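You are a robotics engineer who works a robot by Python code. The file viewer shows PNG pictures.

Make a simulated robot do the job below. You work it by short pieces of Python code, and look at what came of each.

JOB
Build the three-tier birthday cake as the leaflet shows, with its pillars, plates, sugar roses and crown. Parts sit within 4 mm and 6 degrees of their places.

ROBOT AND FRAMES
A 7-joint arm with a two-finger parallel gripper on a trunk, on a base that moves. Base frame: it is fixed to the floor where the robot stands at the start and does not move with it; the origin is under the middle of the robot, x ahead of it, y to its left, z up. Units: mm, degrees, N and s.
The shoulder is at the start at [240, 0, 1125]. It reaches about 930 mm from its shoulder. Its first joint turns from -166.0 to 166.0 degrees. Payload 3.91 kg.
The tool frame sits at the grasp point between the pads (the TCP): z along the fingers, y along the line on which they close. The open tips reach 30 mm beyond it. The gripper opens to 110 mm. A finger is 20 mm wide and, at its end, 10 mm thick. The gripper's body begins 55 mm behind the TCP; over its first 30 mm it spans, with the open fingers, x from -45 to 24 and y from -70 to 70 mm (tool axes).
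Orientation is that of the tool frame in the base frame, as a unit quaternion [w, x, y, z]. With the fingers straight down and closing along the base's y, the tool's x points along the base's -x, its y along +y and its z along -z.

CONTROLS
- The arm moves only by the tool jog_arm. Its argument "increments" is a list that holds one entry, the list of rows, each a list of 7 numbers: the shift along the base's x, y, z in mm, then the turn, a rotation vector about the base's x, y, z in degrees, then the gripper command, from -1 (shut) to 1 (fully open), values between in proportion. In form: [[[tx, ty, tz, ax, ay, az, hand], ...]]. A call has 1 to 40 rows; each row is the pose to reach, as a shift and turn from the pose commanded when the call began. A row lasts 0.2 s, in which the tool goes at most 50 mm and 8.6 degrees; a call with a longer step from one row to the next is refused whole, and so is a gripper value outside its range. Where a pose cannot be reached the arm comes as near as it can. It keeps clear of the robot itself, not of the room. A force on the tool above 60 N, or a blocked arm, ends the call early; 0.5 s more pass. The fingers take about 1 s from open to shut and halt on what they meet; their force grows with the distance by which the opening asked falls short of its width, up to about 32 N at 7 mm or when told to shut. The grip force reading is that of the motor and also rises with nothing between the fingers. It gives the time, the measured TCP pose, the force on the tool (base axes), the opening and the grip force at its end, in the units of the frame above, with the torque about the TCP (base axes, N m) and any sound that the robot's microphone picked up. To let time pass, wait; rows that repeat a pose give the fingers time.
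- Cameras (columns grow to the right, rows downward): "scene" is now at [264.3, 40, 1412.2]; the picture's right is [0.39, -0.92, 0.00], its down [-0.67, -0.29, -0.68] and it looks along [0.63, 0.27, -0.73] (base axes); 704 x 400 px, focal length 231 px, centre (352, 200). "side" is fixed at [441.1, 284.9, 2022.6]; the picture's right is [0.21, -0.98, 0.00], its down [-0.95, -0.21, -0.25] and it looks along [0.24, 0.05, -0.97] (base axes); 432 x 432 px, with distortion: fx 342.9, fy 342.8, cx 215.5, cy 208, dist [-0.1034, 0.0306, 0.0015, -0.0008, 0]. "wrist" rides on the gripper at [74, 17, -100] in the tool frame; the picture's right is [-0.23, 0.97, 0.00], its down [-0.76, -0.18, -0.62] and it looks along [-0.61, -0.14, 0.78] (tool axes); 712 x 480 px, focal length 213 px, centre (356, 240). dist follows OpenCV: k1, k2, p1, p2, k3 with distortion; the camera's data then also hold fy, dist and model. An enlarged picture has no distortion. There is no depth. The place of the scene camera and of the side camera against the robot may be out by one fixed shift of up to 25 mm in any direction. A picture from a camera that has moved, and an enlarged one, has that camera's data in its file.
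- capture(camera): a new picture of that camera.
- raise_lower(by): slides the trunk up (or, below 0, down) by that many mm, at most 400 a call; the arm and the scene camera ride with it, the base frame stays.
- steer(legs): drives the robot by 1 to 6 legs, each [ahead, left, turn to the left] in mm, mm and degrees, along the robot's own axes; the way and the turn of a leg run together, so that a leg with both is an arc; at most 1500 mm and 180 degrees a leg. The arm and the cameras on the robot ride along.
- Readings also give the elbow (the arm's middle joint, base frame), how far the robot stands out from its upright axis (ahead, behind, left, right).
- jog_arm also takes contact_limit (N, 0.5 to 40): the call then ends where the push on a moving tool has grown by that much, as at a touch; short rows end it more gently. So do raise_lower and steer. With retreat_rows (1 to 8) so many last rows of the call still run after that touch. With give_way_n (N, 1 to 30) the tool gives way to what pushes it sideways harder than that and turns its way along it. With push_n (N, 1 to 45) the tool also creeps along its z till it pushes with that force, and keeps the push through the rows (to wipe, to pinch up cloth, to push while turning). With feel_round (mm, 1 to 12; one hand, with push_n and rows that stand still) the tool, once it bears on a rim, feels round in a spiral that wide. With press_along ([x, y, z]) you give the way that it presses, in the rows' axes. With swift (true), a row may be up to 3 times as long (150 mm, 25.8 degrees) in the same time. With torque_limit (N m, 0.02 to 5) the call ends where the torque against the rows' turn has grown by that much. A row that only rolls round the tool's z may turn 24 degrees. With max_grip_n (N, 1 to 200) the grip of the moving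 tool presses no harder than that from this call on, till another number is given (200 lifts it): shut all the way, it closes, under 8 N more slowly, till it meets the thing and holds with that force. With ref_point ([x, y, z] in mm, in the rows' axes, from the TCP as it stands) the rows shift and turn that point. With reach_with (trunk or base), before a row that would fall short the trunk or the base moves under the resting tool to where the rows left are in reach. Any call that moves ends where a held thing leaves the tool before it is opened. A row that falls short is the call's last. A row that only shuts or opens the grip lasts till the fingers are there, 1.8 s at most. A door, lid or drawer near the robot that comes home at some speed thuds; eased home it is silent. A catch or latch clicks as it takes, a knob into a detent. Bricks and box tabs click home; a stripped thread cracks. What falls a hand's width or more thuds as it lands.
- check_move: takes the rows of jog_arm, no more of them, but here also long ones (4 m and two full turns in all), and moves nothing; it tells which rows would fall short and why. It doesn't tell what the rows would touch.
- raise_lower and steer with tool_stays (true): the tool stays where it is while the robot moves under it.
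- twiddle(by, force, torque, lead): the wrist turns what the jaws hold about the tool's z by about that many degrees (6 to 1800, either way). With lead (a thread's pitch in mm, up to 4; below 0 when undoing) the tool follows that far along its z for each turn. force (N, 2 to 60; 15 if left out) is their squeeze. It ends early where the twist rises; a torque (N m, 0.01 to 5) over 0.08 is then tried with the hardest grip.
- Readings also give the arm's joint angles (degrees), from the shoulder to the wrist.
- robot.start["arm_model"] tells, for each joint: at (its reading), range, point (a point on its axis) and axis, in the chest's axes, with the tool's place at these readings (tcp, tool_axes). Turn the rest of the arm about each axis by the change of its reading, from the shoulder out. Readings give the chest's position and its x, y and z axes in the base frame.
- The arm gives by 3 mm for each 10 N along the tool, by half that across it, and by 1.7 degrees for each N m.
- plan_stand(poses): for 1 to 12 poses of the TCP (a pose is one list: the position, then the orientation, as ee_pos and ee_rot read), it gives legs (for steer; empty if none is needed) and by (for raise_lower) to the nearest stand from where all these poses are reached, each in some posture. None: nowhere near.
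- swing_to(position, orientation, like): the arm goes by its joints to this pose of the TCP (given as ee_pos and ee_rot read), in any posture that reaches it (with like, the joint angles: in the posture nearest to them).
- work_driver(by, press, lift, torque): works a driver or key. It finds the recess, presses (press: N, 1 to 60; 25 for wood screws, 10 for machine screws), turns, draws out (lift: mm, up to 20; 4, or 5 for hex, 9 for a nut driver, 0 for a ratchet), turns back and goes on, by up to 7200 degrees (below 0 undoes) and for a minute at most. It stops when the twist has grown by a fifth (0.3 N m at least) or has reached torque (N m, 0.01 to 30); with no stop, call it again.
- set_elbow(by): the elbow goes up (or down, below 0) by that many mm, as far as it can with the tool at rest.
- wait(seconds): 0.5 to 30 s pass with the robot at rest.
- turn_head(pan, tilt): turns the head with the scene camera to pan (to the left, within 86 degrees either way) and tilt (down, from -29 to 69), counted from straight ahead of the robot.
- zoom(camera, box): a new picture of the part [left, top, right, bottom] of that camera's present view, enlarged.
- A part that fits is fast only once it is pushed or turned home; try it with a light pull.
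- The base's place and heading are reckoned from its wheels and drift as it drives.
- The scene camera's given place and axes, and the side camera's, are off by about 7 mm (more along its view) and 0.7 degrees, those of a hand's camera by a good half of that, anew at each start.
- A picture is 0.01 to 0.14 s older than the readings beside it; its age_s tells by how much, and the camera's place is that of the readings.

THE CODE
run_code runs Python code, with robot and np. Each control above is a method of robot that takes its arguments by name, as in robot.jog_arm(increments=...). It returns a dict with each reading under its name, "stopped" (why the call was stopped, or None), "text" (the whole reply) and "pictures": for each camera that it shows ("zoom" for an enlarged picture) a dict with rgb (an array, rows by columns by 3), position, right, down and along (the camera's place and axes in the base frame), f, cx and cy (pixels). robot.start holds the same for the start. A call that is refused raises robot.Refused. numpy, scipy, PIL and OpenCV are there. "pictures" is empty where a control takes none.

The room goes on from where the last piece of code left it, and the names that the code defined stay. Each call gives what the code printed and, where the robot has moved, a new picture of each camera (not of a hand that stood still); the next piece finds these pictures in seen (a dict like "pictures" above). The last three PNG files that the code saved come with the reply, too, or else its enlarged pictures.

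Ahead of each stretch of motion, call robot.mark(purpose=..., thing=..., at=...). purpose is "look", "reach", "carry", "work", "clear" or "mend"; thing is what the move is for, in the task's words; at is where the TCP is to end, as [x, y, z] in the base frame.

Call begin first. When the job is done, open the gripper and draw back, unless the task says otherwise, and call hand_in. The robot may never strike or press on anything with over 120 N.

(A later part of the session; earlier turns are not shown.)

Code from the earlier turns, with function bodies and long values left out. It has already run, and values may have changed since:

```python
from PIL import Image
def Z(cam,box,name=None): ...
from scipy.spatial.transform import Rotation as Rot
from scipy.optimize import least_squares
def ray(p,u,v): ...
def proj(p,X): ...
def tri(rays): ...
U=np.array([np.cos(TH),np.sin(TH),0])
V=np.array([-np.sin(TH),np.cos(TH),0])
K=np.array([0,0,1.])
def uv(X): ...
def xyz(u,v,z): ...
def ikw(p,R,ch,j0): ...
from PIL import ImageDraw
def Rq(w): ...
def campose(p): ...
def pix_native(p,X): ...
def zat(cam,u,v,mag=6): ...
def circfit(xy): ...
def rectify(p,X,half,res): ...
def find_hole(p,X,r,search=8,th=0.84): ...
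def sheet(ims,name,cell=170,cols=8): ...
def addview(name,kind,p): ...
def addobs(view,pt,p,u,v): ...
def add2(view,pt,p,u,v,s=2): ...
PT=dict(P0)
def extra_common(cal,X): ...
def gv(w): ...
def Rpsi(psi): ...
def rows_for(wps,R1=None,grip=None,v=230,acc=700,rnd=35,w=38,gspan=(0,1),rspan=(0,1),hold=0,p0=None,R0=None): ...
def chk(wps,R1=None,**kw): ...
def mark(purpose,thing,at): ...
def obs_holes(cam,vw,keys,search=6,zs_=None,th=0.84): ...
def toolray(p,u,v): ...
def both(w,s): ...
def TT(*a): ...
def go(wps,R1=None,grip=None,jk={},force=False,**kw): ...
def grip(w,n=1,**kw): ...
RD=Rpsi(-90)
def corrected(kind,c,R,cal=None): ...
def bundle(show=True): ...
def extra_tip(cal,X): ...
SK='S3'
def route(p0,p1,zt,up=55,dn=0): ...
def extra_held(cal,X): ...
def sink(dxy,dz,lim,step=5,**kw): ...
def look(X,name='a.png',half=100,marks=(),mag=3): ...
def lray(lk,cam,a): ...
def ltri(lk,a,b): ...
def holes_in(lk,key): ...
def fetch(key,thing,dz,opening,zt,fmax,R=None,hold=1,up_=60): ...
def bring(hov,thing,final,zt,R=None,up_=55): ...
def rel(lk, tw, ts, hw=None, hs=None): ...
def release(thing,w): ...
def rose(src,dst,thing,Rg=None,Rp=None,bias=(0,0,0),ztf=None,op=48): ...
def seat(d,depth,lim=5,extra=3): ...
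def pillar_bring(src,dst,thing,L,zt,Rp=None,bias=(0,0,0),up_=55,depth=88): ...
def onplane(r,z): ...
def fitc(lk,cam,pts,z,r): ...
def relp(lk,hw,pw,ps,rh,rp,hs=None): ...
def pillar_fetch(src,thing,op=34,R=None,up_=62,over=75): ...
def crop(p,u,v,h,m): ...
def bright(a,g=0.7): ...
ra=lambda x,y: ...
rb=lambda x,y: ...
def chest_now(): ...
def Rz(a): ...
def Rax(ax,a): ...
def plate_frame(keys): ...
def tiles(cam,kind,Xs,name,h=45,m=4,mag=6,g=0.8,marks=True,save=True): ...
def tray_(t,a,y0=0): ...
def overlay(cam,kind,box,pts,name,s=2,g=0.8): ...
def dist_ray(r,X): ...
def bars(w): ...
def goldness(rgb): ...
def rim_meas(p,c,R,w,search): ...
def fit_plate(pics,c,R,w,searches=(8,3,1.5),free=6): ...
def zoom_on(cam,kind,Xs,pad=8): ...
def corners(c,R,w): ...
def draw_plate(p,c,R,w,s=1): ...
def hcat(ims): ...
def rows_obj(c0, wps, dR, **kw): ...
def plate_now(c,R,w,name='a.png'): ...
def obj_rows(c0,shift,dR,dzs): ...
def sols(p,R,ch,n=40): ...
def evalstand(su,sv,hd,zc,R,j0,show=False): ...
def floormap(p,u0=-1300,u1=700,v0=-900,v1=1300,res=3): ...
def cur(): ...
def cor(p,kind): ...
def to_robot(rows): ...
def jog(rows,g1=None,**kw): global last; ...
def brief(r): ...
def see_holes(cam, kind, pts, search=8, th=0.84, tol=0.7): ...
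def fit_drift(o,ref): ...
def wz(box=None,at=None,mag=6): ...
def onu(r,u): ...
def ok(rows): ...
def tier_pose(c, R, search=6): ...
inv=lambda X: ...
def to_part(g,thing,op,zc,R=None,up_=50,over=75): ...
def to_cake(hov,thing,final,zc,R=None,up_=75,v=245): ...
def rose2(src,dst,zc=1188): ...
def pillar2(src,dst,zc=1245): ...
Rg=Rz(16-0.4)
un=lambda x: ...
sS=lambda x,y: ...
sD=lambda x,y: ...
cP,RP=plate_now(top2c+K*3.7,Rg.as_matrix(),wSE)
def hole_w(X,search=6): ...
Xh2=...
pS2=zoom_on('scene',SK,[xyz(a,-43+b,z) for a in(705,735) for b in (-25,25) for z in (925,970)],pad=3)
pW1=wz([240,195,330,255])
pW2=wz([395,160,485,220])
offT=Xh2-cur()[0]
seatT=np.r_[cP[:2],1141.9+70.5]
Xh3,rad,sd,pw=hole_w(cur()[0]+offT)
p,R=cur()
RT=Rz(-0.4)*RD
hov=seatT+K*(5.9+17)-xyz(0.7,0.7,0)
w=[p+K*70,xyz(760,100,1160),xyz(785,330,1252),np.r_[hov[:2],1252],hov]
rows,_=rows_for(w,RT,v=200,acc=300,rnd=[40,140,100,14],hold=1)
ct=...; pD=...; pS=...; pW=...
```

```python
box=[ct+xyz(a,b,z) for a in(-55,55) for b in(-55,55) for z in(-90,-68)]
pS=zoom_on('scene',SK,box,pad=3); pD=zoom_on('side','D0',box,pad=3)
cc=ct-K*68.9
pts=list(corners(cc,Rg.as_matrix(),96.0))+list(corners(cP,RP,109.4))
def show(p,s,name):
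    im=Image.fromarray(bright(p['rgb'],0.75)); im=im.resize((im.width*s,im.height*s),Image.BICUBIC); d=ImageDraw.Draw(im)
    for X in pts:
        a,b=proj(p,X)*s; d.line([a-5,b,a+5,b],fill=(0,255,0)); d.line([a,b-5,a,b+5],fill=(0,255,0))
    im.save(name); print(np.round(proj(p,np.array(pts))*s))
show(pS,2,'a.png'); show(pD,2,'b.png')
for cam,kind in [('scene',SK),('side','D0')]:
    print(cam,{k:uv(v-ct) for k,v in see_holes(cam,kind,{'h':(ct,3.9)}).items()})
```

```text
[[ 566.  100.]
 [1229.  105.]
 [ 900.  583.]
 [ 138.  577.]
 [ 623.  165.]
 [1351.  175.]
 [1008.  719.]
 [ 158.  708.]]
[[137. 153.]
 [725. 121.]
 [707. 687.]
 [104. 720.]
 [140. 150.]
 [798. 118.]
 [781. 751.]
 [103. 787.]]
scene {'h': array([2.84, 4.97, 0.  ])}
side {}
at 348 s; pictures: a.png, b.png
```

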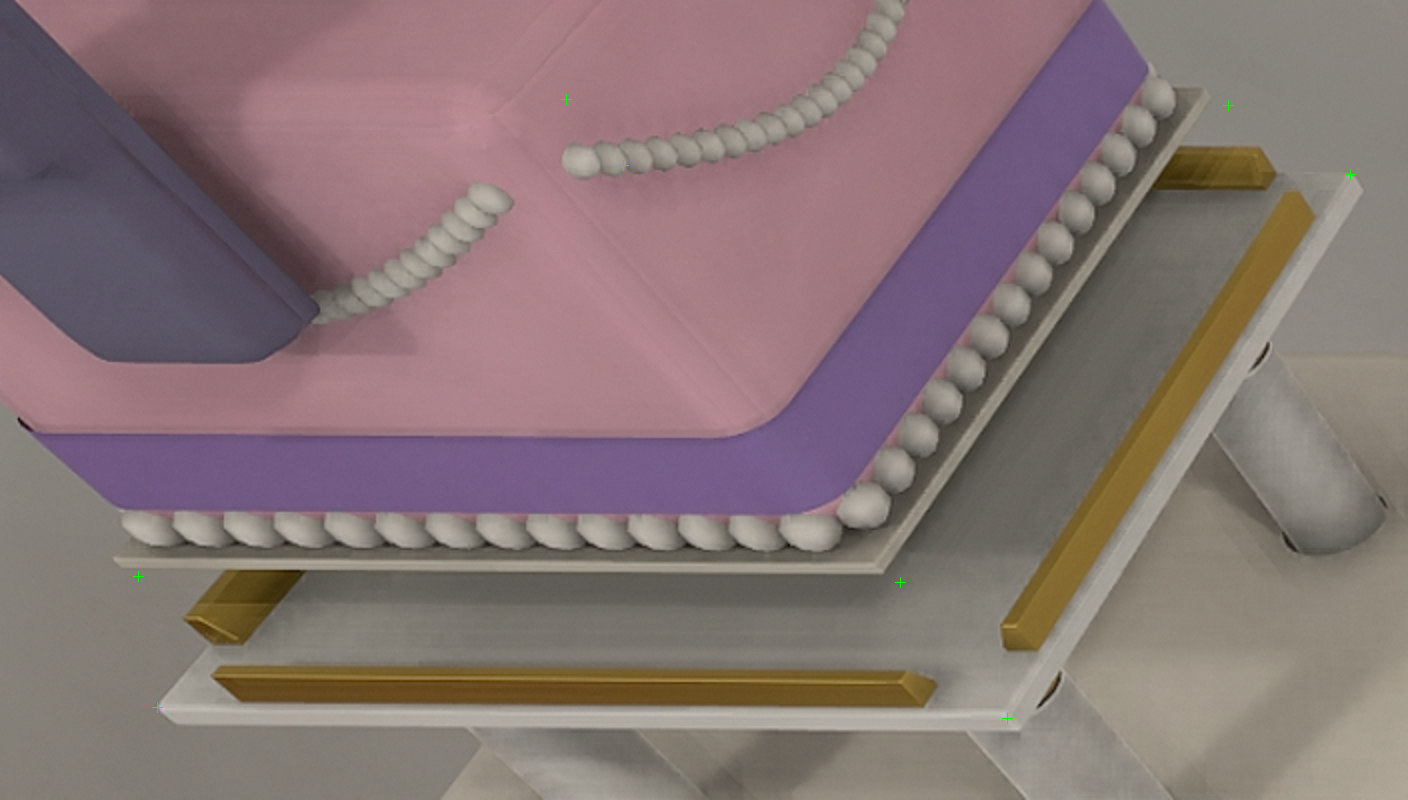

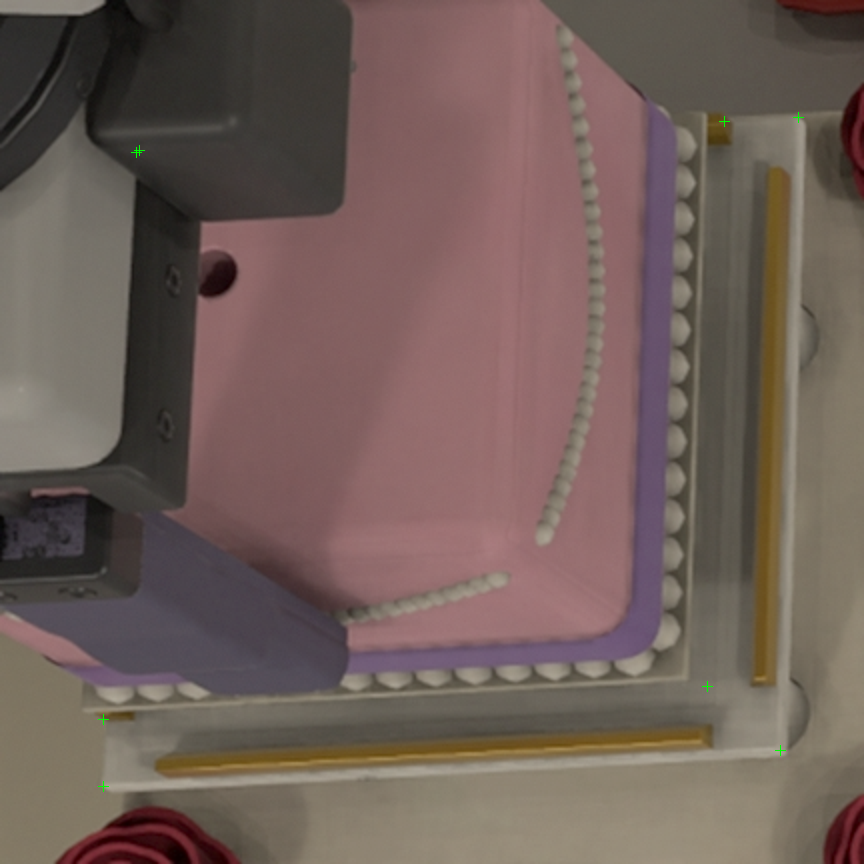

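```python
rS=lambda x,y:ray(pS,x/2,y/2); rD=lambda x,y:ray(pD,x/2,y/2)
cd={}
for n,a_,b_ in [('FR',(1203,88),(704,113)),('NR',(877,567),(685,677)),('NL',(114,558),(82,708))]:
    X_,e=tri([rS(*a_),rD(*b_)]); cd[n]=uv(X_); print('card',n,uv(X_),np.round(e,2))
pl={}
for n,a_,b_ in [('FR',(1352,173),(799,115)),('NR',(1008,714),(779,750)),('NL',(157,707),(102,786))]:
    X_,e=tri([rS(*a_),rD(*b_)]); pl[n]=uv(X_); print('plate',n,uv(X_),np.round(e,2))
print('card c',(cd['FR']+cd['NL'])/2,'plate c',(pl['FR']+pl['NL'])/2, uv(cP))
print('tool', np.degrees((cur()[1]*RT.inv()).as_rotvec()))
Image.new('RGB',(8,8)).save('a.png')
```

```text
card FR [ 832.72  461.28 1162.23] [0.02 0.02]
card NR [ 737.62  462.52 1160.83] [0.11 0.11]
card NL [ 738.43  558.24 1161.29] [0.01 0.01]
plate FR [ 839.3  452.7 1141.8] [0.05 0.05]
plate NR [ 729.68  453.64 1141.95] [0.21 0.21]
plate NL [ 730.5   563.32 1142.09] [0.03 0.03]
card c [ 785.58  509.76 1161.76] plate c [ 784.9   508.01 1141.94] [ 784.59  507.9  1141.97]
tool [ 0.11 -0.23  0.05]
at 348 s; pictures: a.png
```

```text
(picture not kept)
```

```python
c0=xyz(785.58,509.76,1160.5); dR=Rot.from_rotvec(np.radians(V*0.6-U*0.2+K*0.1))
rows=obj_rows(c0,xyz(-0.85,-1.8,0),dR,[3,6,9,12,15,18,21]); print(ok(rows))
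z0=cur()[0][2]; r=jog(rows,contact_limit=4); print('went',z0-cur()[0][2])
pS=zoom_on('scene',SK,box,pad=3); pD=zoom_on('side','D0',box,pad=3)
pts=list(corners(np.r_[cP[:2],1143.5],Rg.as_matrix(),96.0)); show(pS,2,'a.png'); show(pD,2,'b.png')
```

```text
True
t 350.5 uvz [ 783.36  506.91 1216.5 ] F [-0.2, -0.6, -2.2] T [0.05, -0.08, 0.02] open 96.3 16.4 j [-14, 116, -76, 86, -64, 104, 2] STOP: stopped in row 7: the force on the tool changed by as much a
went 18.09999999999991
[[ 638.  189.]
 [1282.  194.]
 [ 973.  669.]
 [ 234.  664.]]
[[175. 184.]
 [753. 154.]
 [737. 710.]
 [144. 743.]]
at 350 s; pictures: scene, wrist, side, a.png, b.png
```

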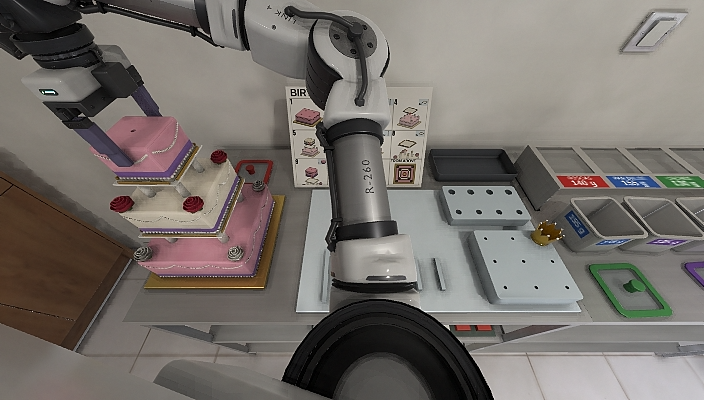

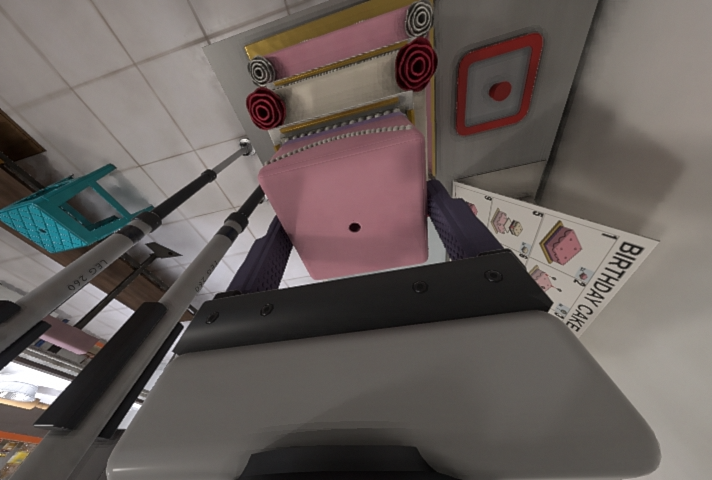

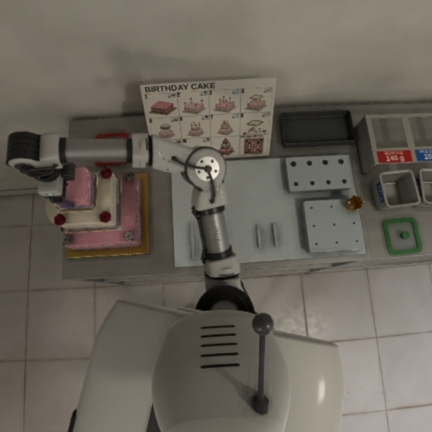

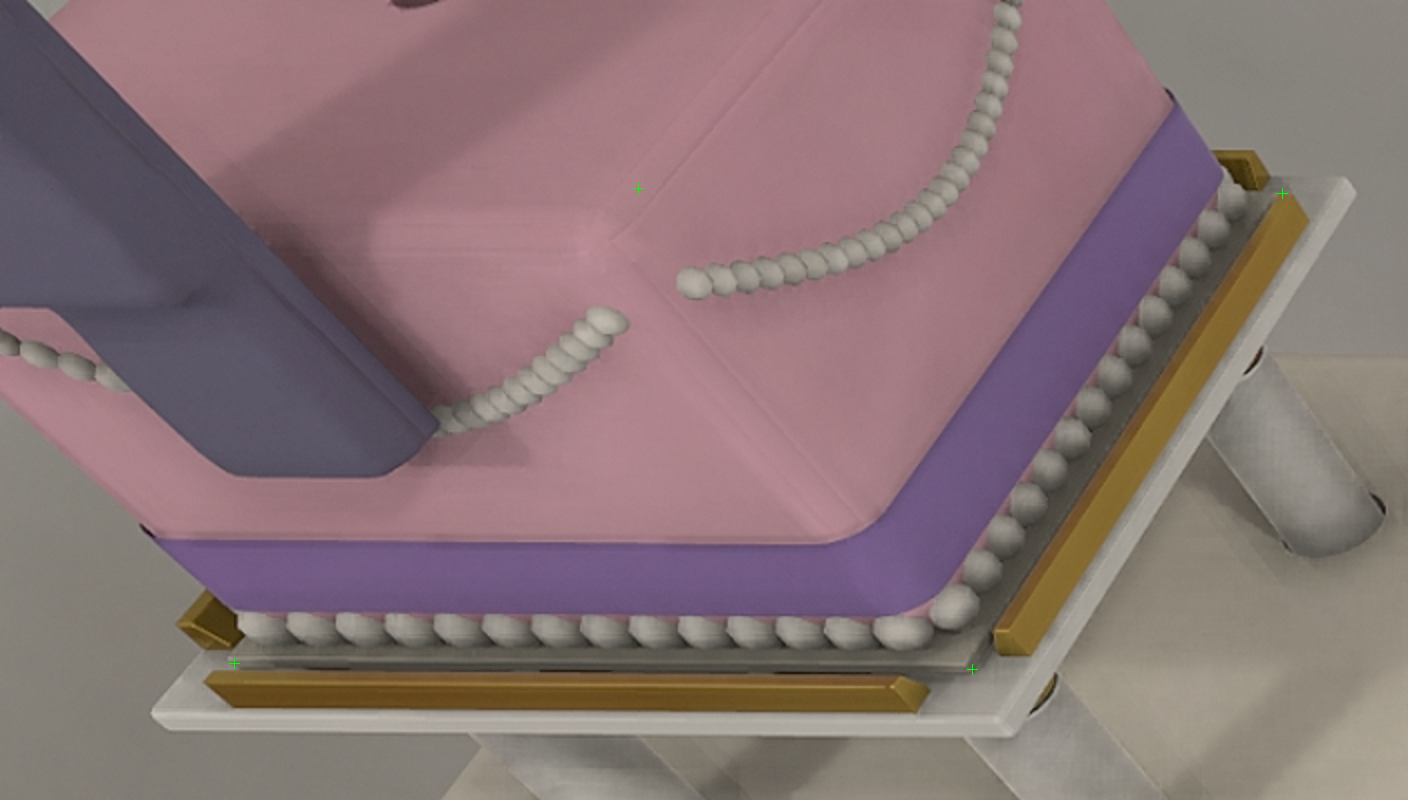

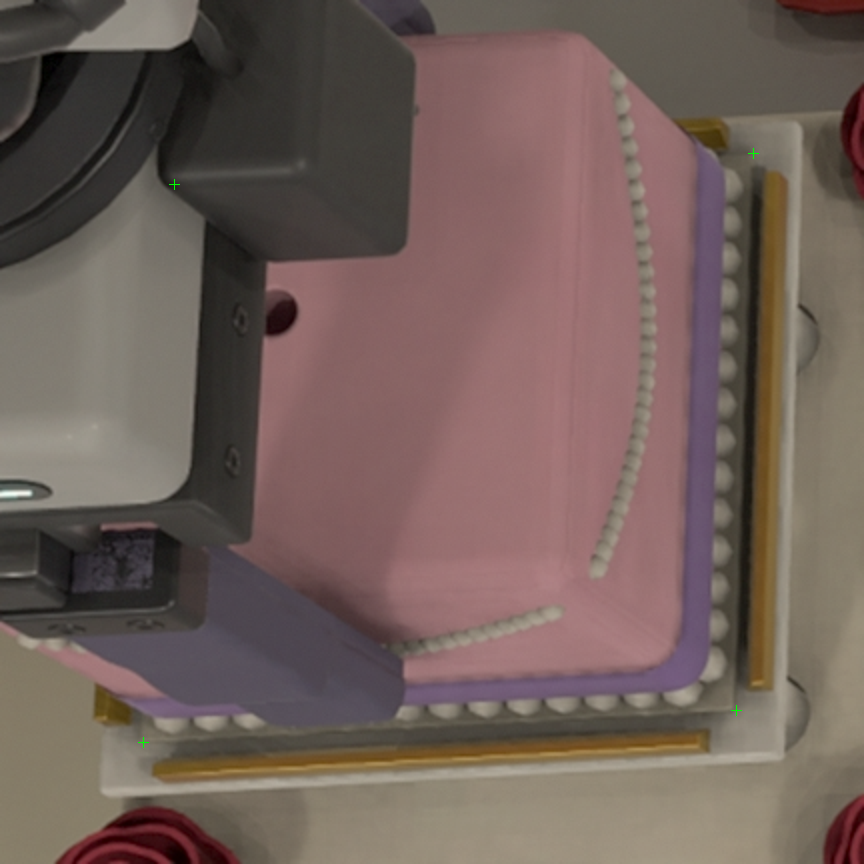

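```python
cr=PT['crown']
bx=[cr+xyz(a,b,z) for a in(-32,32) for b in(-32,32) for z in(-48,4)]
pS=zoom_on('scene',SK,bx,pad=3); pD=zoom_on('side','D0',bx,pad=3)
Image.fromarray(bright(pS['rgb'],0.75)).resize((1408,800),Image.BICUBIC).save('a.png')
Image.fromarray(bright(pD['rgb'],0.7)).resize((864,864),Image.BICUBIC).save('b.png')
pL=Z('scene',[325,158,422,190]); Image.fromarray(pL['rgb']).save('c.png')
```

```text
at 350 s; pictures: a.png, b.png, c.png
```

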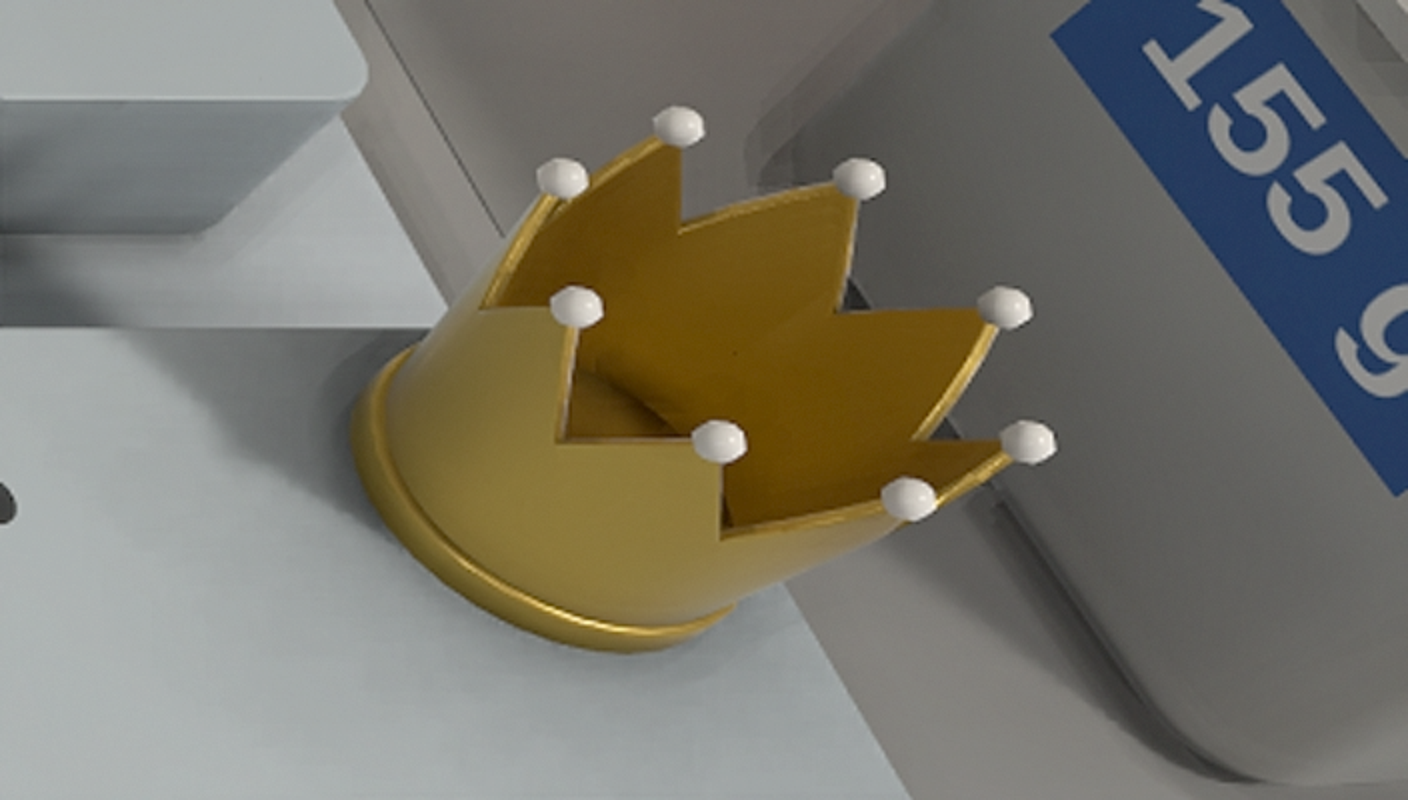

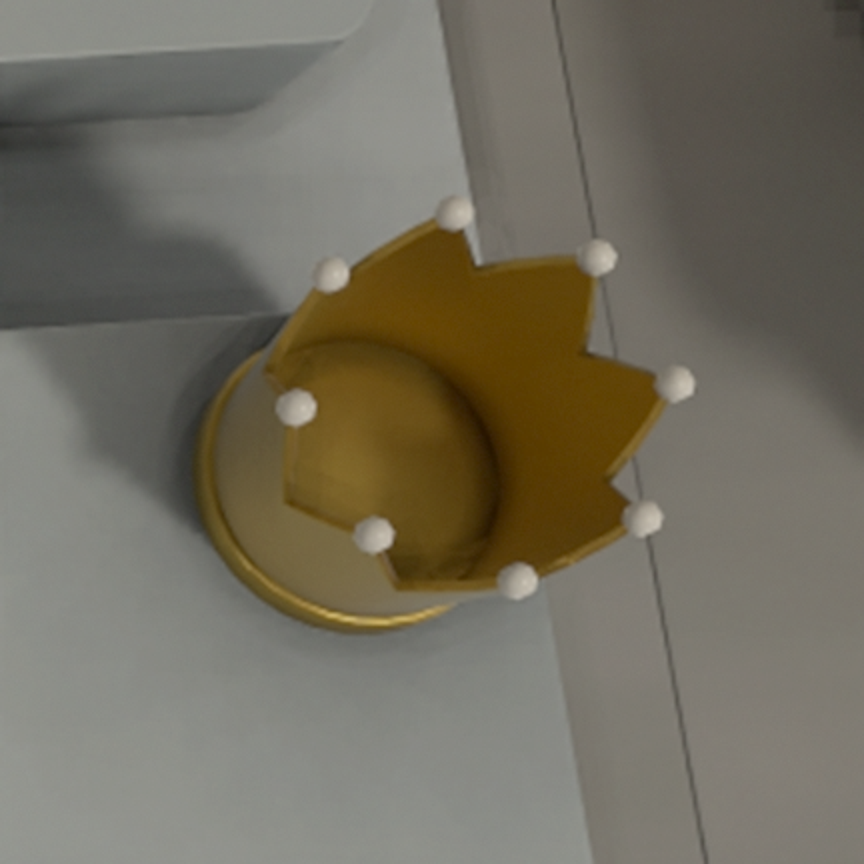

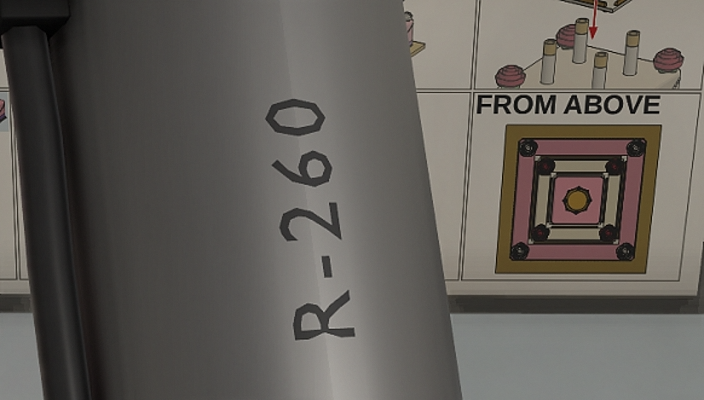

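```python
sS=lambda x,y:ray(pS,x/2,y/2); sD=lambda x,y:ray(pD,x/2,y/2)
prs=[((679,126),(454,212)),((859,178),(597,257)),((1005,307),(674,383)),((1028,441),(642,518)),((909,498),(517,580)),((719,440),(373,534)),((576,306),(296,407)),((562,177),(330,274))]
PP=np.array([tri([sS(*a),sD(*b)])[0] for a,b in prs]); cc=PP.mean(0); print(uv(cc))
for P in PP: q=uv(P-cc); print(np.round([np.hypot(q[0],q[1]),np.degrees(np.arctan2(q[1],q[0])),q[2]],1))
p,R=cur()
for z in (1280,1290,1300,1310):
    for t in (0,10,20):
        Rt=Rot.from_rotvec(np.radians(U*t))*RD
        rv=np.degrees((Rt*R.inv()).as_rotvec()); r=[[float(x) for x in np.r_[xyz(784.6,508,z)-p,rv,1]]]
        tx=robot.check_move(increments=[to_robot(r)])['text']; 
        print(z,t,'fall short' not in tx, uv(Rt.apply([0,0,1])))
Image.new('RGB',(8,8)).save('a.png')
```

```text
[ 752.04 -338.23  957.21]
[25.3 -0.2 -0.1]
[ 25.5 -45.1  -0.2]
[ 25.2 -90.1   0.1]
[  25.3 -135.4    0.2]
[ 25.3 180.    0. ]
[ 25.4 134.9   0.1]
[25.3 89.9 -0.1]
[25.3 44.9 -0.1]
1280 0 True [ 0.  0. -1.]
1280 10 True [ 0.    0.17 -0.98]
1280 20 True [-0.    0.34 -0.94]
1290 0 True [ 0.  0. -1.]
1290 10 True [ 0.    0.17 -0.98]
1290 20 True [-0.    0.34 -0.94]
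1300 0 True [ 0.  0. -1.]
1300 10 True [ 0.    0.17 -0.98]
1300 20 True [-0.    0.34 -0.94]
1310 0 True [ 0.  0. -1.]
1310 10 True [ 0.    0.17 -0.98]
1310 20 True [-0.    0.34 -0.94]
at 350 s; pictures: scene, wrist, side, a.png
```

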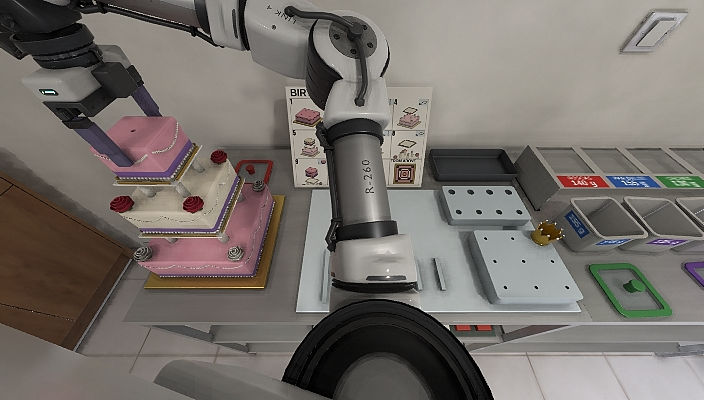

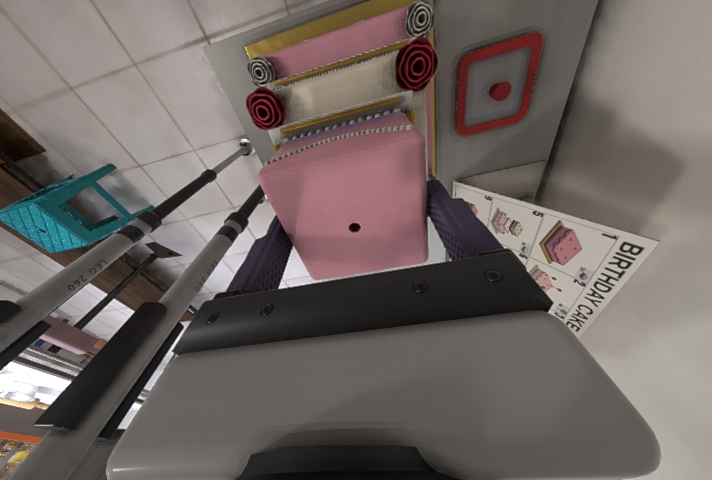

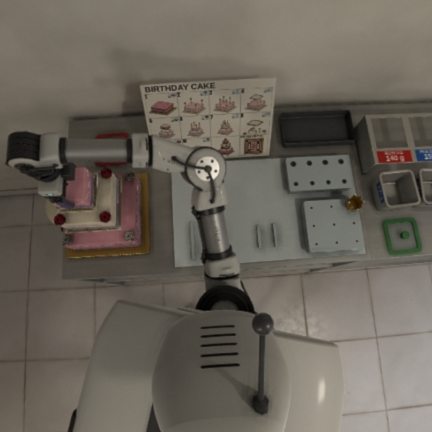

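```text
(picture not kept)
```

```python
PT['crown']=cc; gC=np.r_[cc[:2],949.0]
release('top tier',110)
p,R=cur(); mark('reach','crown',gC)
w=[p+K*52,xyz(790,345,1262),xyz(795,40,1150),gC+K*90,gC]
go(w,RD,76,v=245,acc=380,rnd=[16,120,200,35],gspan=(0.3,0.7),rspan=(0.12,0.8),hold=1); print('err',uv(cur()[0]-gC))
hT=np.r_[cP[:2],1212.4]; rs=[]
for cam,kind in [('scene',SK),('side','D0')]:
    o=see_holes(cam,kind,{'h':(hT,3.9)}); pos=cor(robot.capture(camera=cam)['pictures'][cam],kind)['position']
    print(cam,{k:uv(v) for k,v in o.items()})
    if o: rs.append((pos,un(o['h']-pos)))
if len(rs)==2: hT,e=tri(rs); print('hole',uv(hT),e)
pS=zoom_on('scene',SK,box+[hT+xyz(50,50,0),hT+xyz(-50,50,0)],pad=3); pD=zoom_on('side','D0',box+[hT+xyz(50,50,0),hT+xyz(-50,50,0)],pad=3)
Image.fromarray(hcat([bright(pS['rgb'],0.8),bright(pD['rgb'],0.8)])).save('a.png')
pW=wz([260,130,450,270]); pS=zoom_on('scene',SK,[cc+xyz(a,b,z) for a in(-50,50) for b in(-32,32) for z in(-48,14)],pad=3)
Image.fromarray(hcat([bright(pW['rgb'],0.8),bright(pS['rgb'],0.8)])).save('b.png')
```

```text
t 351.2 uvz [ 783.49  507.4  1216.3 ] F [-1.4, 0.1, 0.3] T [-0.02, 0.02, -0.02] open 109.7 0.0 j [-15, 116, -76, 86, -64, 105, 2] STOP: 
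    ['mean force: [0.16, -0.19, -0.92]']
t 356.5 uvz [ 753.   -339.84  949.2 ] F [-0.4, 0.1, -0.1] T [-0.01, 0.01, -0.01] open 75.9 0.1 j [86, 89, -90, 89, -91, 90, -103] STOP: 
err [ 0.95 -1.62  0.2 ]
scene {'h': array([ 784.94,  507.98, 1212.4 ])}
side {'h': array([ 784.61,  507.66, 1212.4 ])}
hole [ 784.51  507.52 1212.7 ] [np.float64(0.01135652952044775), np.float64(0.01135652952026975)]
at 357 s; pictures: scene, wrist, side, a.png, b.png
```

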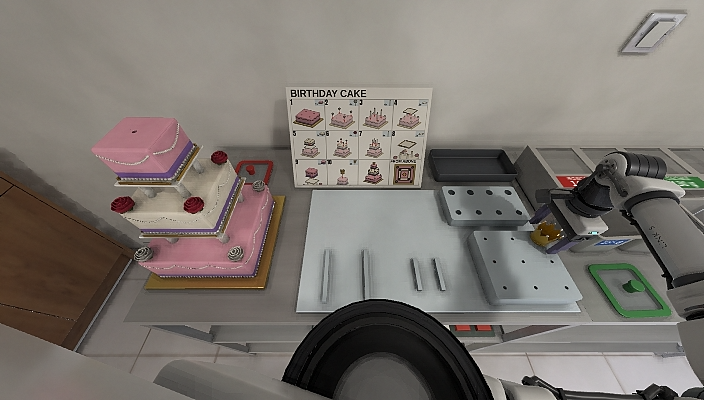

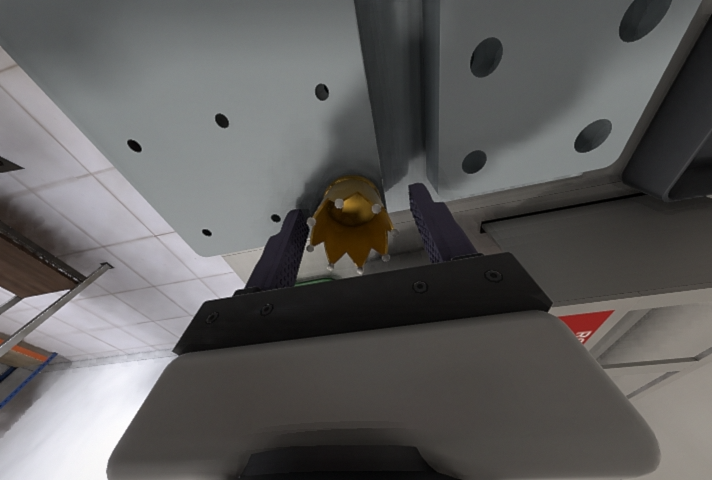

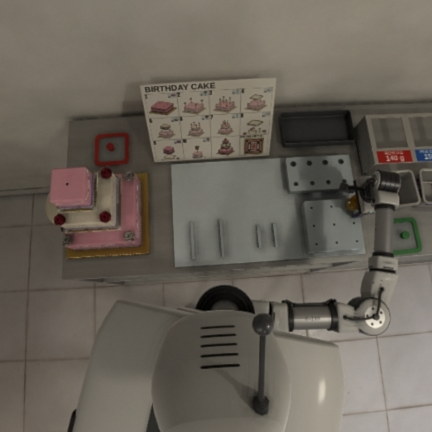

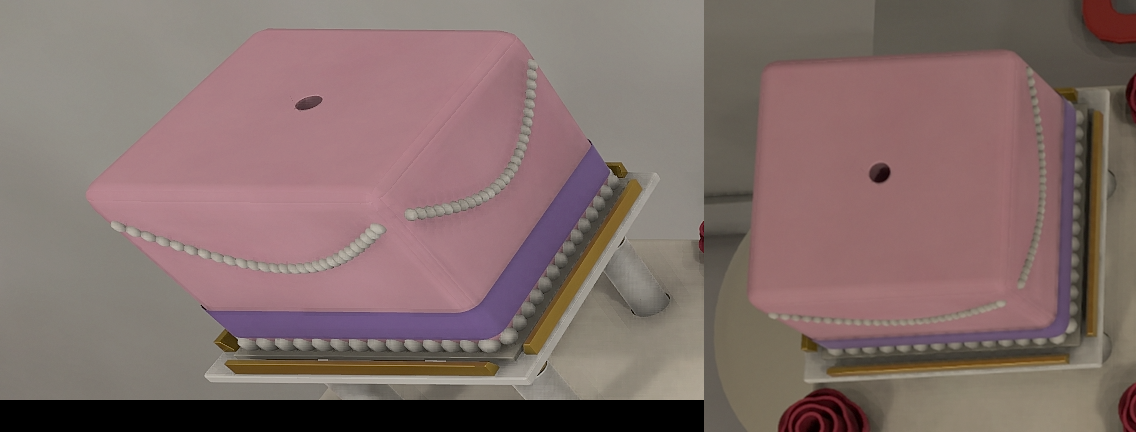

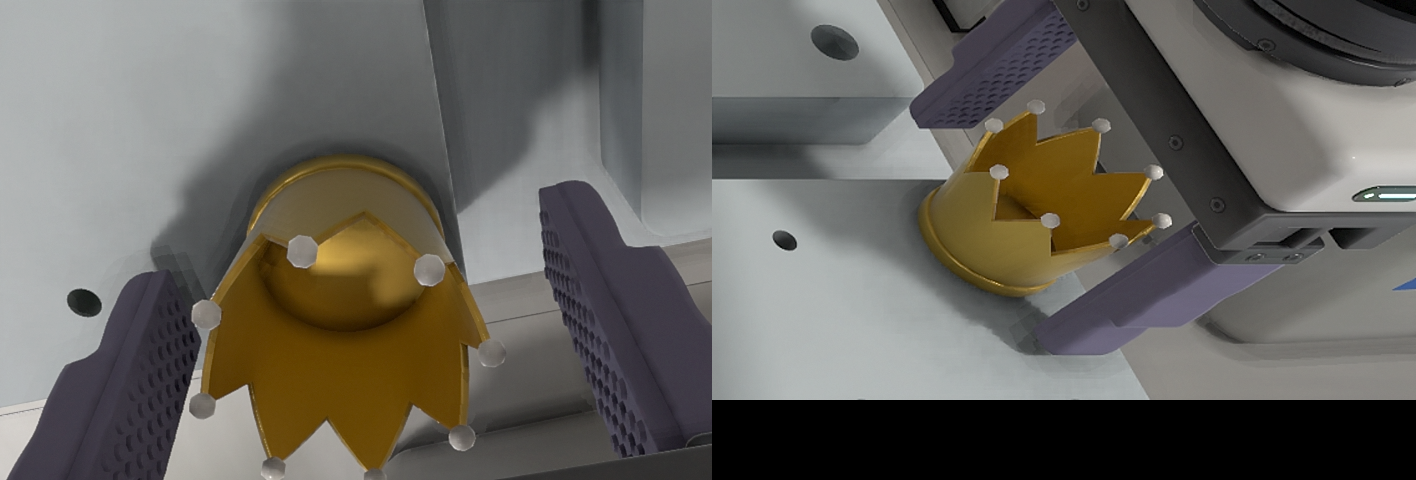

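```python
from scipy import ndimage as ndi
def pearls(p,guess,rmm=2.3,win=2.2):
    out={}; rgb=p['rgb'].astype(float)
    for i,X in enumerate(guess):
        q=proj(p,X); r=np.linalg.norm(proj(p,X+p['right']*rmm)-q); h=int(r*win)+3
        x0,y0=int(q[0])-h,int(q[1])-h
        if x0<0 or y0<0 or x0+2*h>=rgb.shape[1] or y0+2*h>=rgb.shape[0]: continue
        out[i]=(q,r)
    return out
def crown_pts(c,R): return np.array([c+R.apply(25.3*(U*np.cos(a)+V*np.sin(a))) for a in np.radians(np.arange(8)*45)])
def crown_fit(obs,c,R=Rot.identity(),tilt=True):
    def f(x):
        P=crown_pts(c+x[:3],Rot.from_rotvec(x[3:]/50)*R)
        return np.concatenate([dist_ray(r,P[i]) for i,r in obs]+[x[3:5]*(0.001 if tilt else 10)])
    s=least_squares(f,np.zeros(6)); R2=Rot.from_rotvec(s.x[3:]/50)*R
    print('crown',uv(c+s.x[:3]),'rot',uv(np.degrees(R2.as_rotvec())),'res',np.abs(s.fun).max().round(2)); return c+s.x[:3],R2
print(np.round(proj(pW,crown_pts(cc,Rot.identity()))))
ob=[(0,(492,353)),(1,(429,270)),(2,(302,251)),(3,(206,315)),(4,(202,405)),(5,(273,468)),(7,(462,437))]
c_,R_=crown_fit([(i,ray(pW,*q)) for i,q in ob],cc)
print('rel tcp',uv(c_-cur()[0]))
Image.new('RGB',(8,8)).save('a.png')
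```

```text
[[484. 349.]
 [421. 264.]
 [292. 245.]
 [195. 310.]
 [192. 402.]
 [265. 467.]
 [367. 478.]
 [455. 434.]]
crown [ 753.13 -339.69  956.7 ] rot [ 0.53 -0.28  0.03] res 0.08
rel tcp [0.13 0.15 7.5 ]
at 357 s; pictures: a.png
```

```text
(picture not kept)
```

```python
grip(0,max_grip_n=12)
pW=wz([260,130,450,280]); pS=zoom_on('scene',SK,[cc+xyz(a,b,z) for a in(-50,50) for b in(-32,32) for z in(-48,14)],pad=3)
def mk(p,P):
    im=Image.fromarray(bright(p['rgb'],0.8)); d=ImageDraw.Draw(im)
    for a,b in proj(p,np.array(P)): d.line([a-4,b,a+4,b],fill=(255,0,0)); d.line([a,b-4,a,b+4],fill=(255,0,0))
    return np.array(im)
Image.fromarray(hcat([mk(pW,crown_pts(c_,R_)),mk(pS,crown_pts(cc,Rot.identity()))])).save('b.png')
```

```text
t 359.2 uvz [ 753.14 -340.09  949.2 ] F [-3.3, 0.1, 0.2] T [-0.03, 0.06, 0.03] open 51.1 9.4 j [86, 89, -90, 89, -90, 91, -103] STOP: 
    ['mean force: [-0.46, -0.05, -0.05]']
at 359 s; pictures: scene, wrist, side, b.png
```

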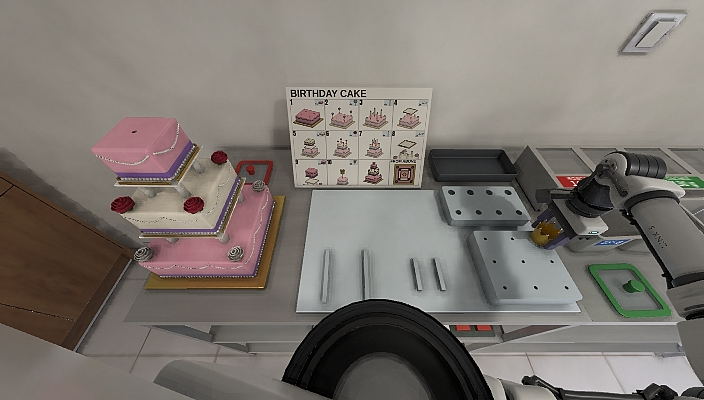

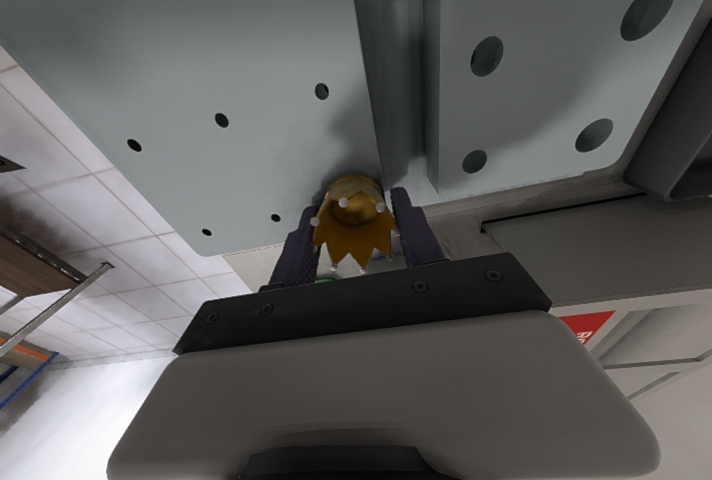

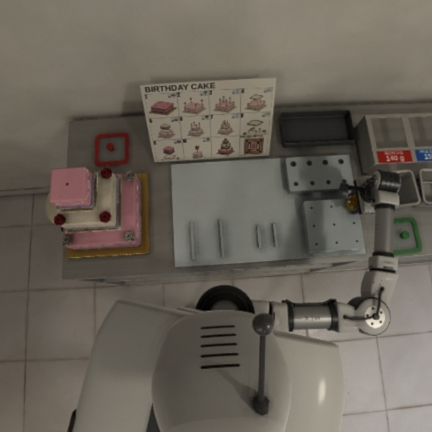

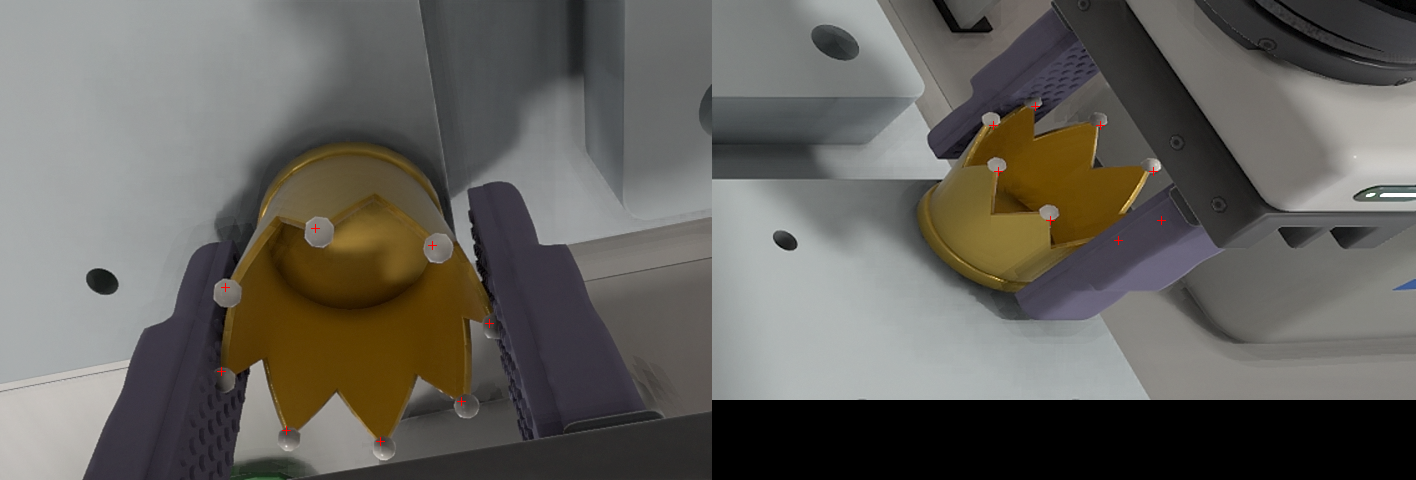

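```python
p,R=cur(); hov=xyz(784.2,505.8,1291)
mark('carry','crown',np.r_[hT[:2],1249])
w=[p+K*85,xyz(800,40,1190),xyz(790,320,1304),np.r_[hov[:2],1304],hov]
go(w,Rz(-0.4)*RD,v=225,acc=320,rnd=[25,200,100,11],rspan=(0.15,0.85),hold=2); print('err',uv(cur()[0]-hov))
cg=cur()[0]+K*9
bx=[cg+xyz(a,b,z) for a in(-35,35) for b in(-30,30) for z in(-95,4)]
pW=wz([260,110,450,280]); pS=zoom_on('scene',SK,bx,pad=3); pD=zoom_on('side','D0',bx,pad=3)
Image.fromarray(bright(pS['rgb'],0.75)).resize((1408,800),Image.BICUBIC).save('a.png')
Image.fromarray(hcat([mk(pW,[hT]),mk(pD,[hT])])).save('b.png')
```

```text
t 365.0 uvz [ 783.87  507.29 1292.3 ] F [-0.2, -0.8, 0.0] T [0.0, 0.03, 0.0] open 51.1 9.3 j [-18, 122, -74, 76, -61, 110, -1] STOP: 
    ['mean force: [-0.11, 0.44, -0.21]']
err [-0.33  1.49  1.3 ]
at 365 s; pictures: scene, wrist, side, a.png, b.png
```

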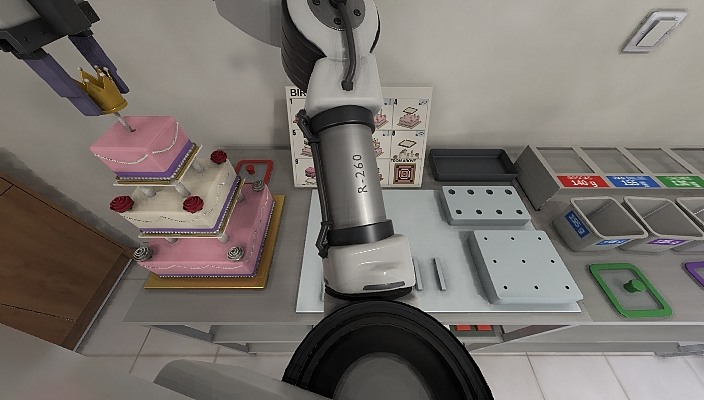

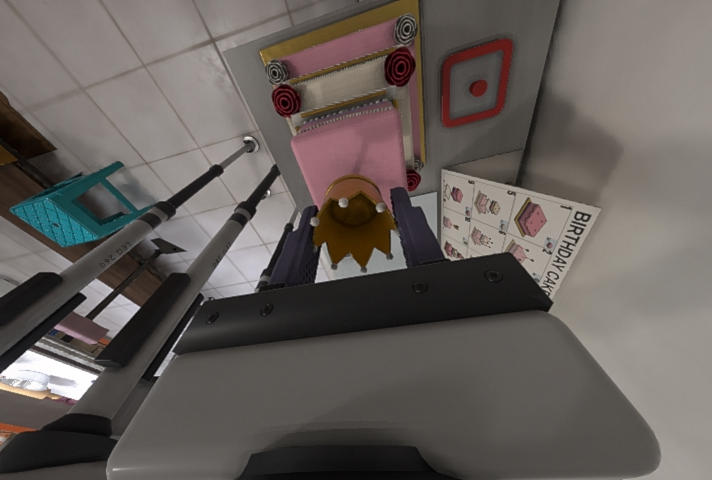

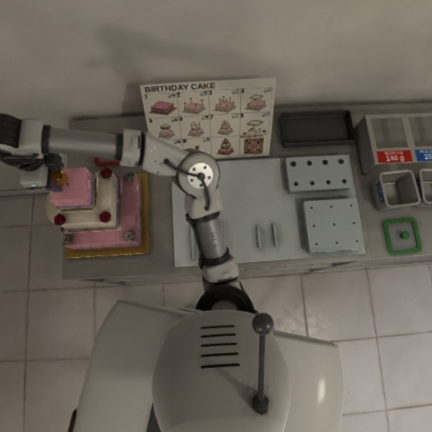

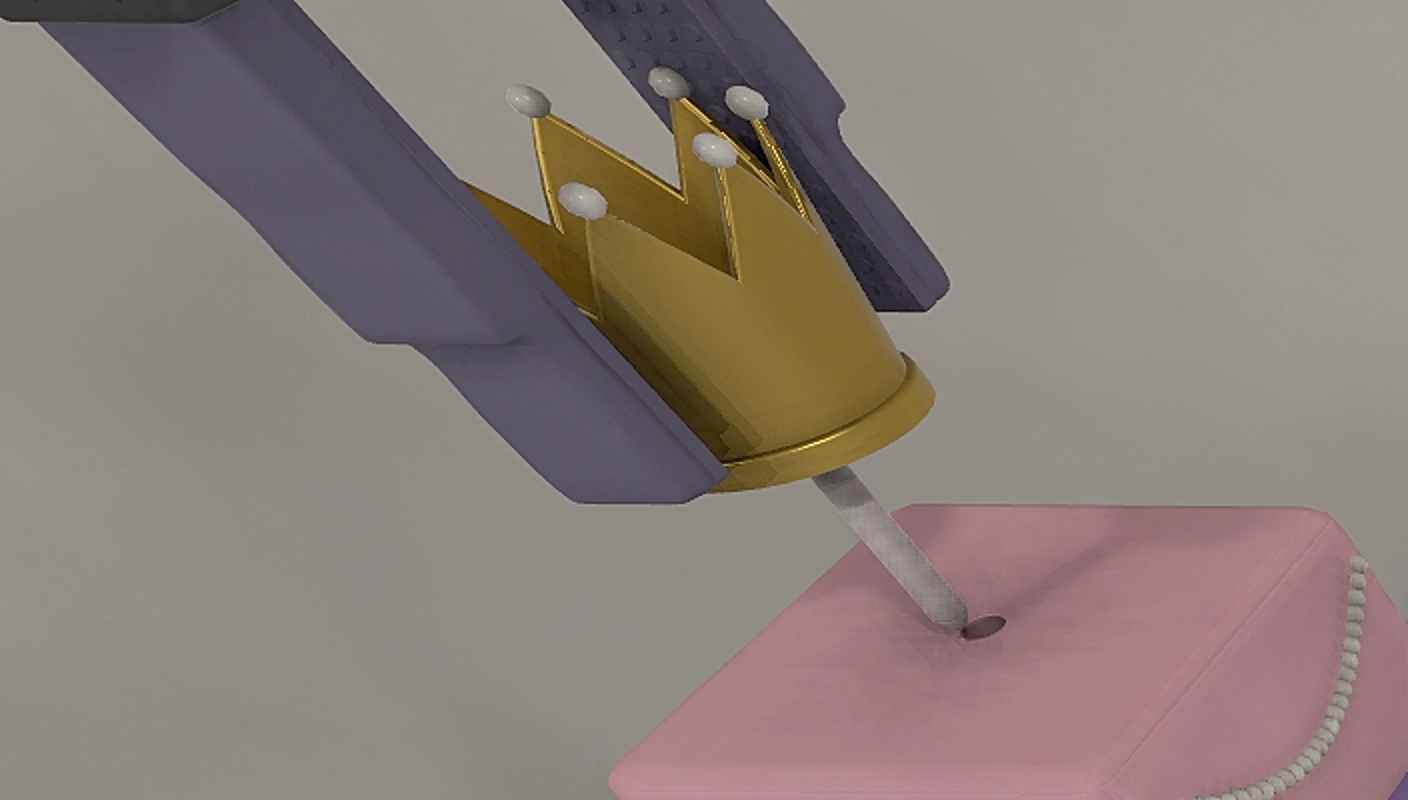

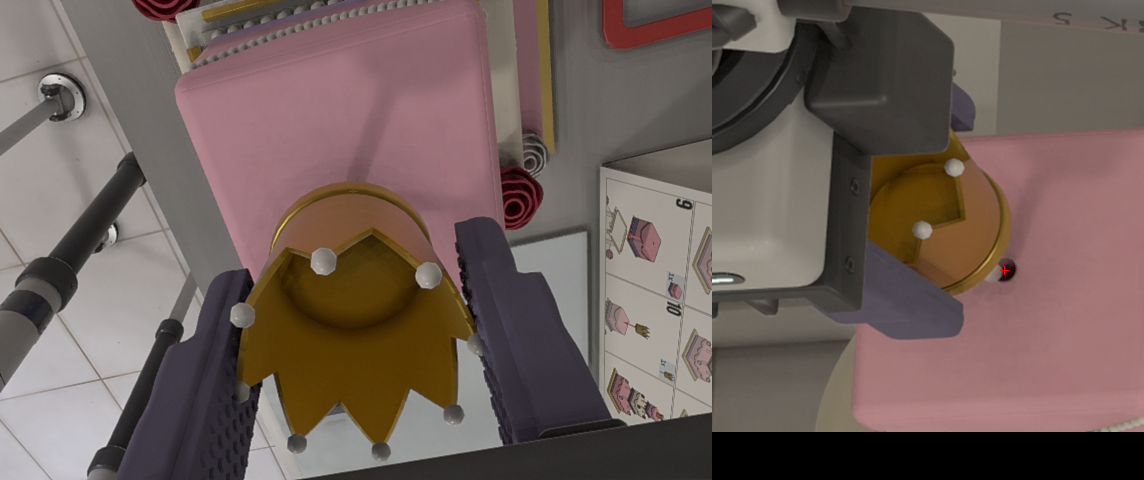

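```python
sS=lambda x,y:ray(pS,x/2,y/2)
print(np.round(proj(pS,crown_pts(cg,Rot.identity()))*2)); print(np.round(proj(pD,crown_pts(cg,Rot.identity()))))
ob=[(0,sS(667,82)),(1,sS(528,100)),(7,sS(747,102)),(6,sS(714,150)),(5,sS(583,200)),(6,ray(pD,954-712,167)),(5,ray(pD,922-712,230))]
cC,RC=crown_fit(ob,cg)
obw=[(1,(428,274)),(2,(323,261)),(3,(242,314)),(5,(296,443)),(6,(380,451)),(7,(453,413))]
cC2,RC2=crown_fit([(i,ray(pW,*q)) for i,q in obw],cg)
pS2=zoom_on('scene',SK,[hT+xyz(a,b,z) for a in(-8,8) for b in(-8,8) for z in(-3,25)],pad=3); pD2=zoom_on('side','D0',[hT+xyz(a,b,z) for a in(-12,12) for b in(-12,12) for z in(-3,15)],pad=2)
def cropat(p,X,h,m):
    u,v=proj(p,X); u0,v0=int(round(u))-h,int(round(v))-h
    im=Image.fromarray(bright(p['rgb'],0.85)).crop((u0,v0,u0+2*h,v0+2*h)).resize((2*h*m,2*h*m),Image.BICUBIC); d=ImageDraw.Draw(im)
    a,b=(proj(p,X)-[u0,v0])*m; d.line([a-5,b,a+5,b],fill=(0,255,0)); d.line([a,b-5,a,b+5],fill=(0,255,0))
    return np.array(im),(u0,v0,m)
i1,o1=cropat(pS2,hT,150,2); i2,o2=cropat(pD2,hT,150,2)
Image.fromarray(hcat([i1,i2])).save('a.png')
```

```text
[[674.  78.]
 [532.  97.]
 [402. 147.]
 [361. 201.]
 [443. 224.]
 [599. 202.]
 [727. 148.]
 [754.  98.]]
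[[161.  86.]
 [ 95. 115.]
 [ 64. 178.]
 [ 87. 238.]
 [152. 260.]
 [219. 230.]
 [249. 167.]
 [225. 107.]]
crown [ 784.35  509.53 1300.98] rot [-0.05  1.23 -0.73] res 0.15
crown [ 784.49  506.39 1300.44] rot [ 0.01  1.62 -0.91] res 0.12
at 365 s; pictures: a.png
```

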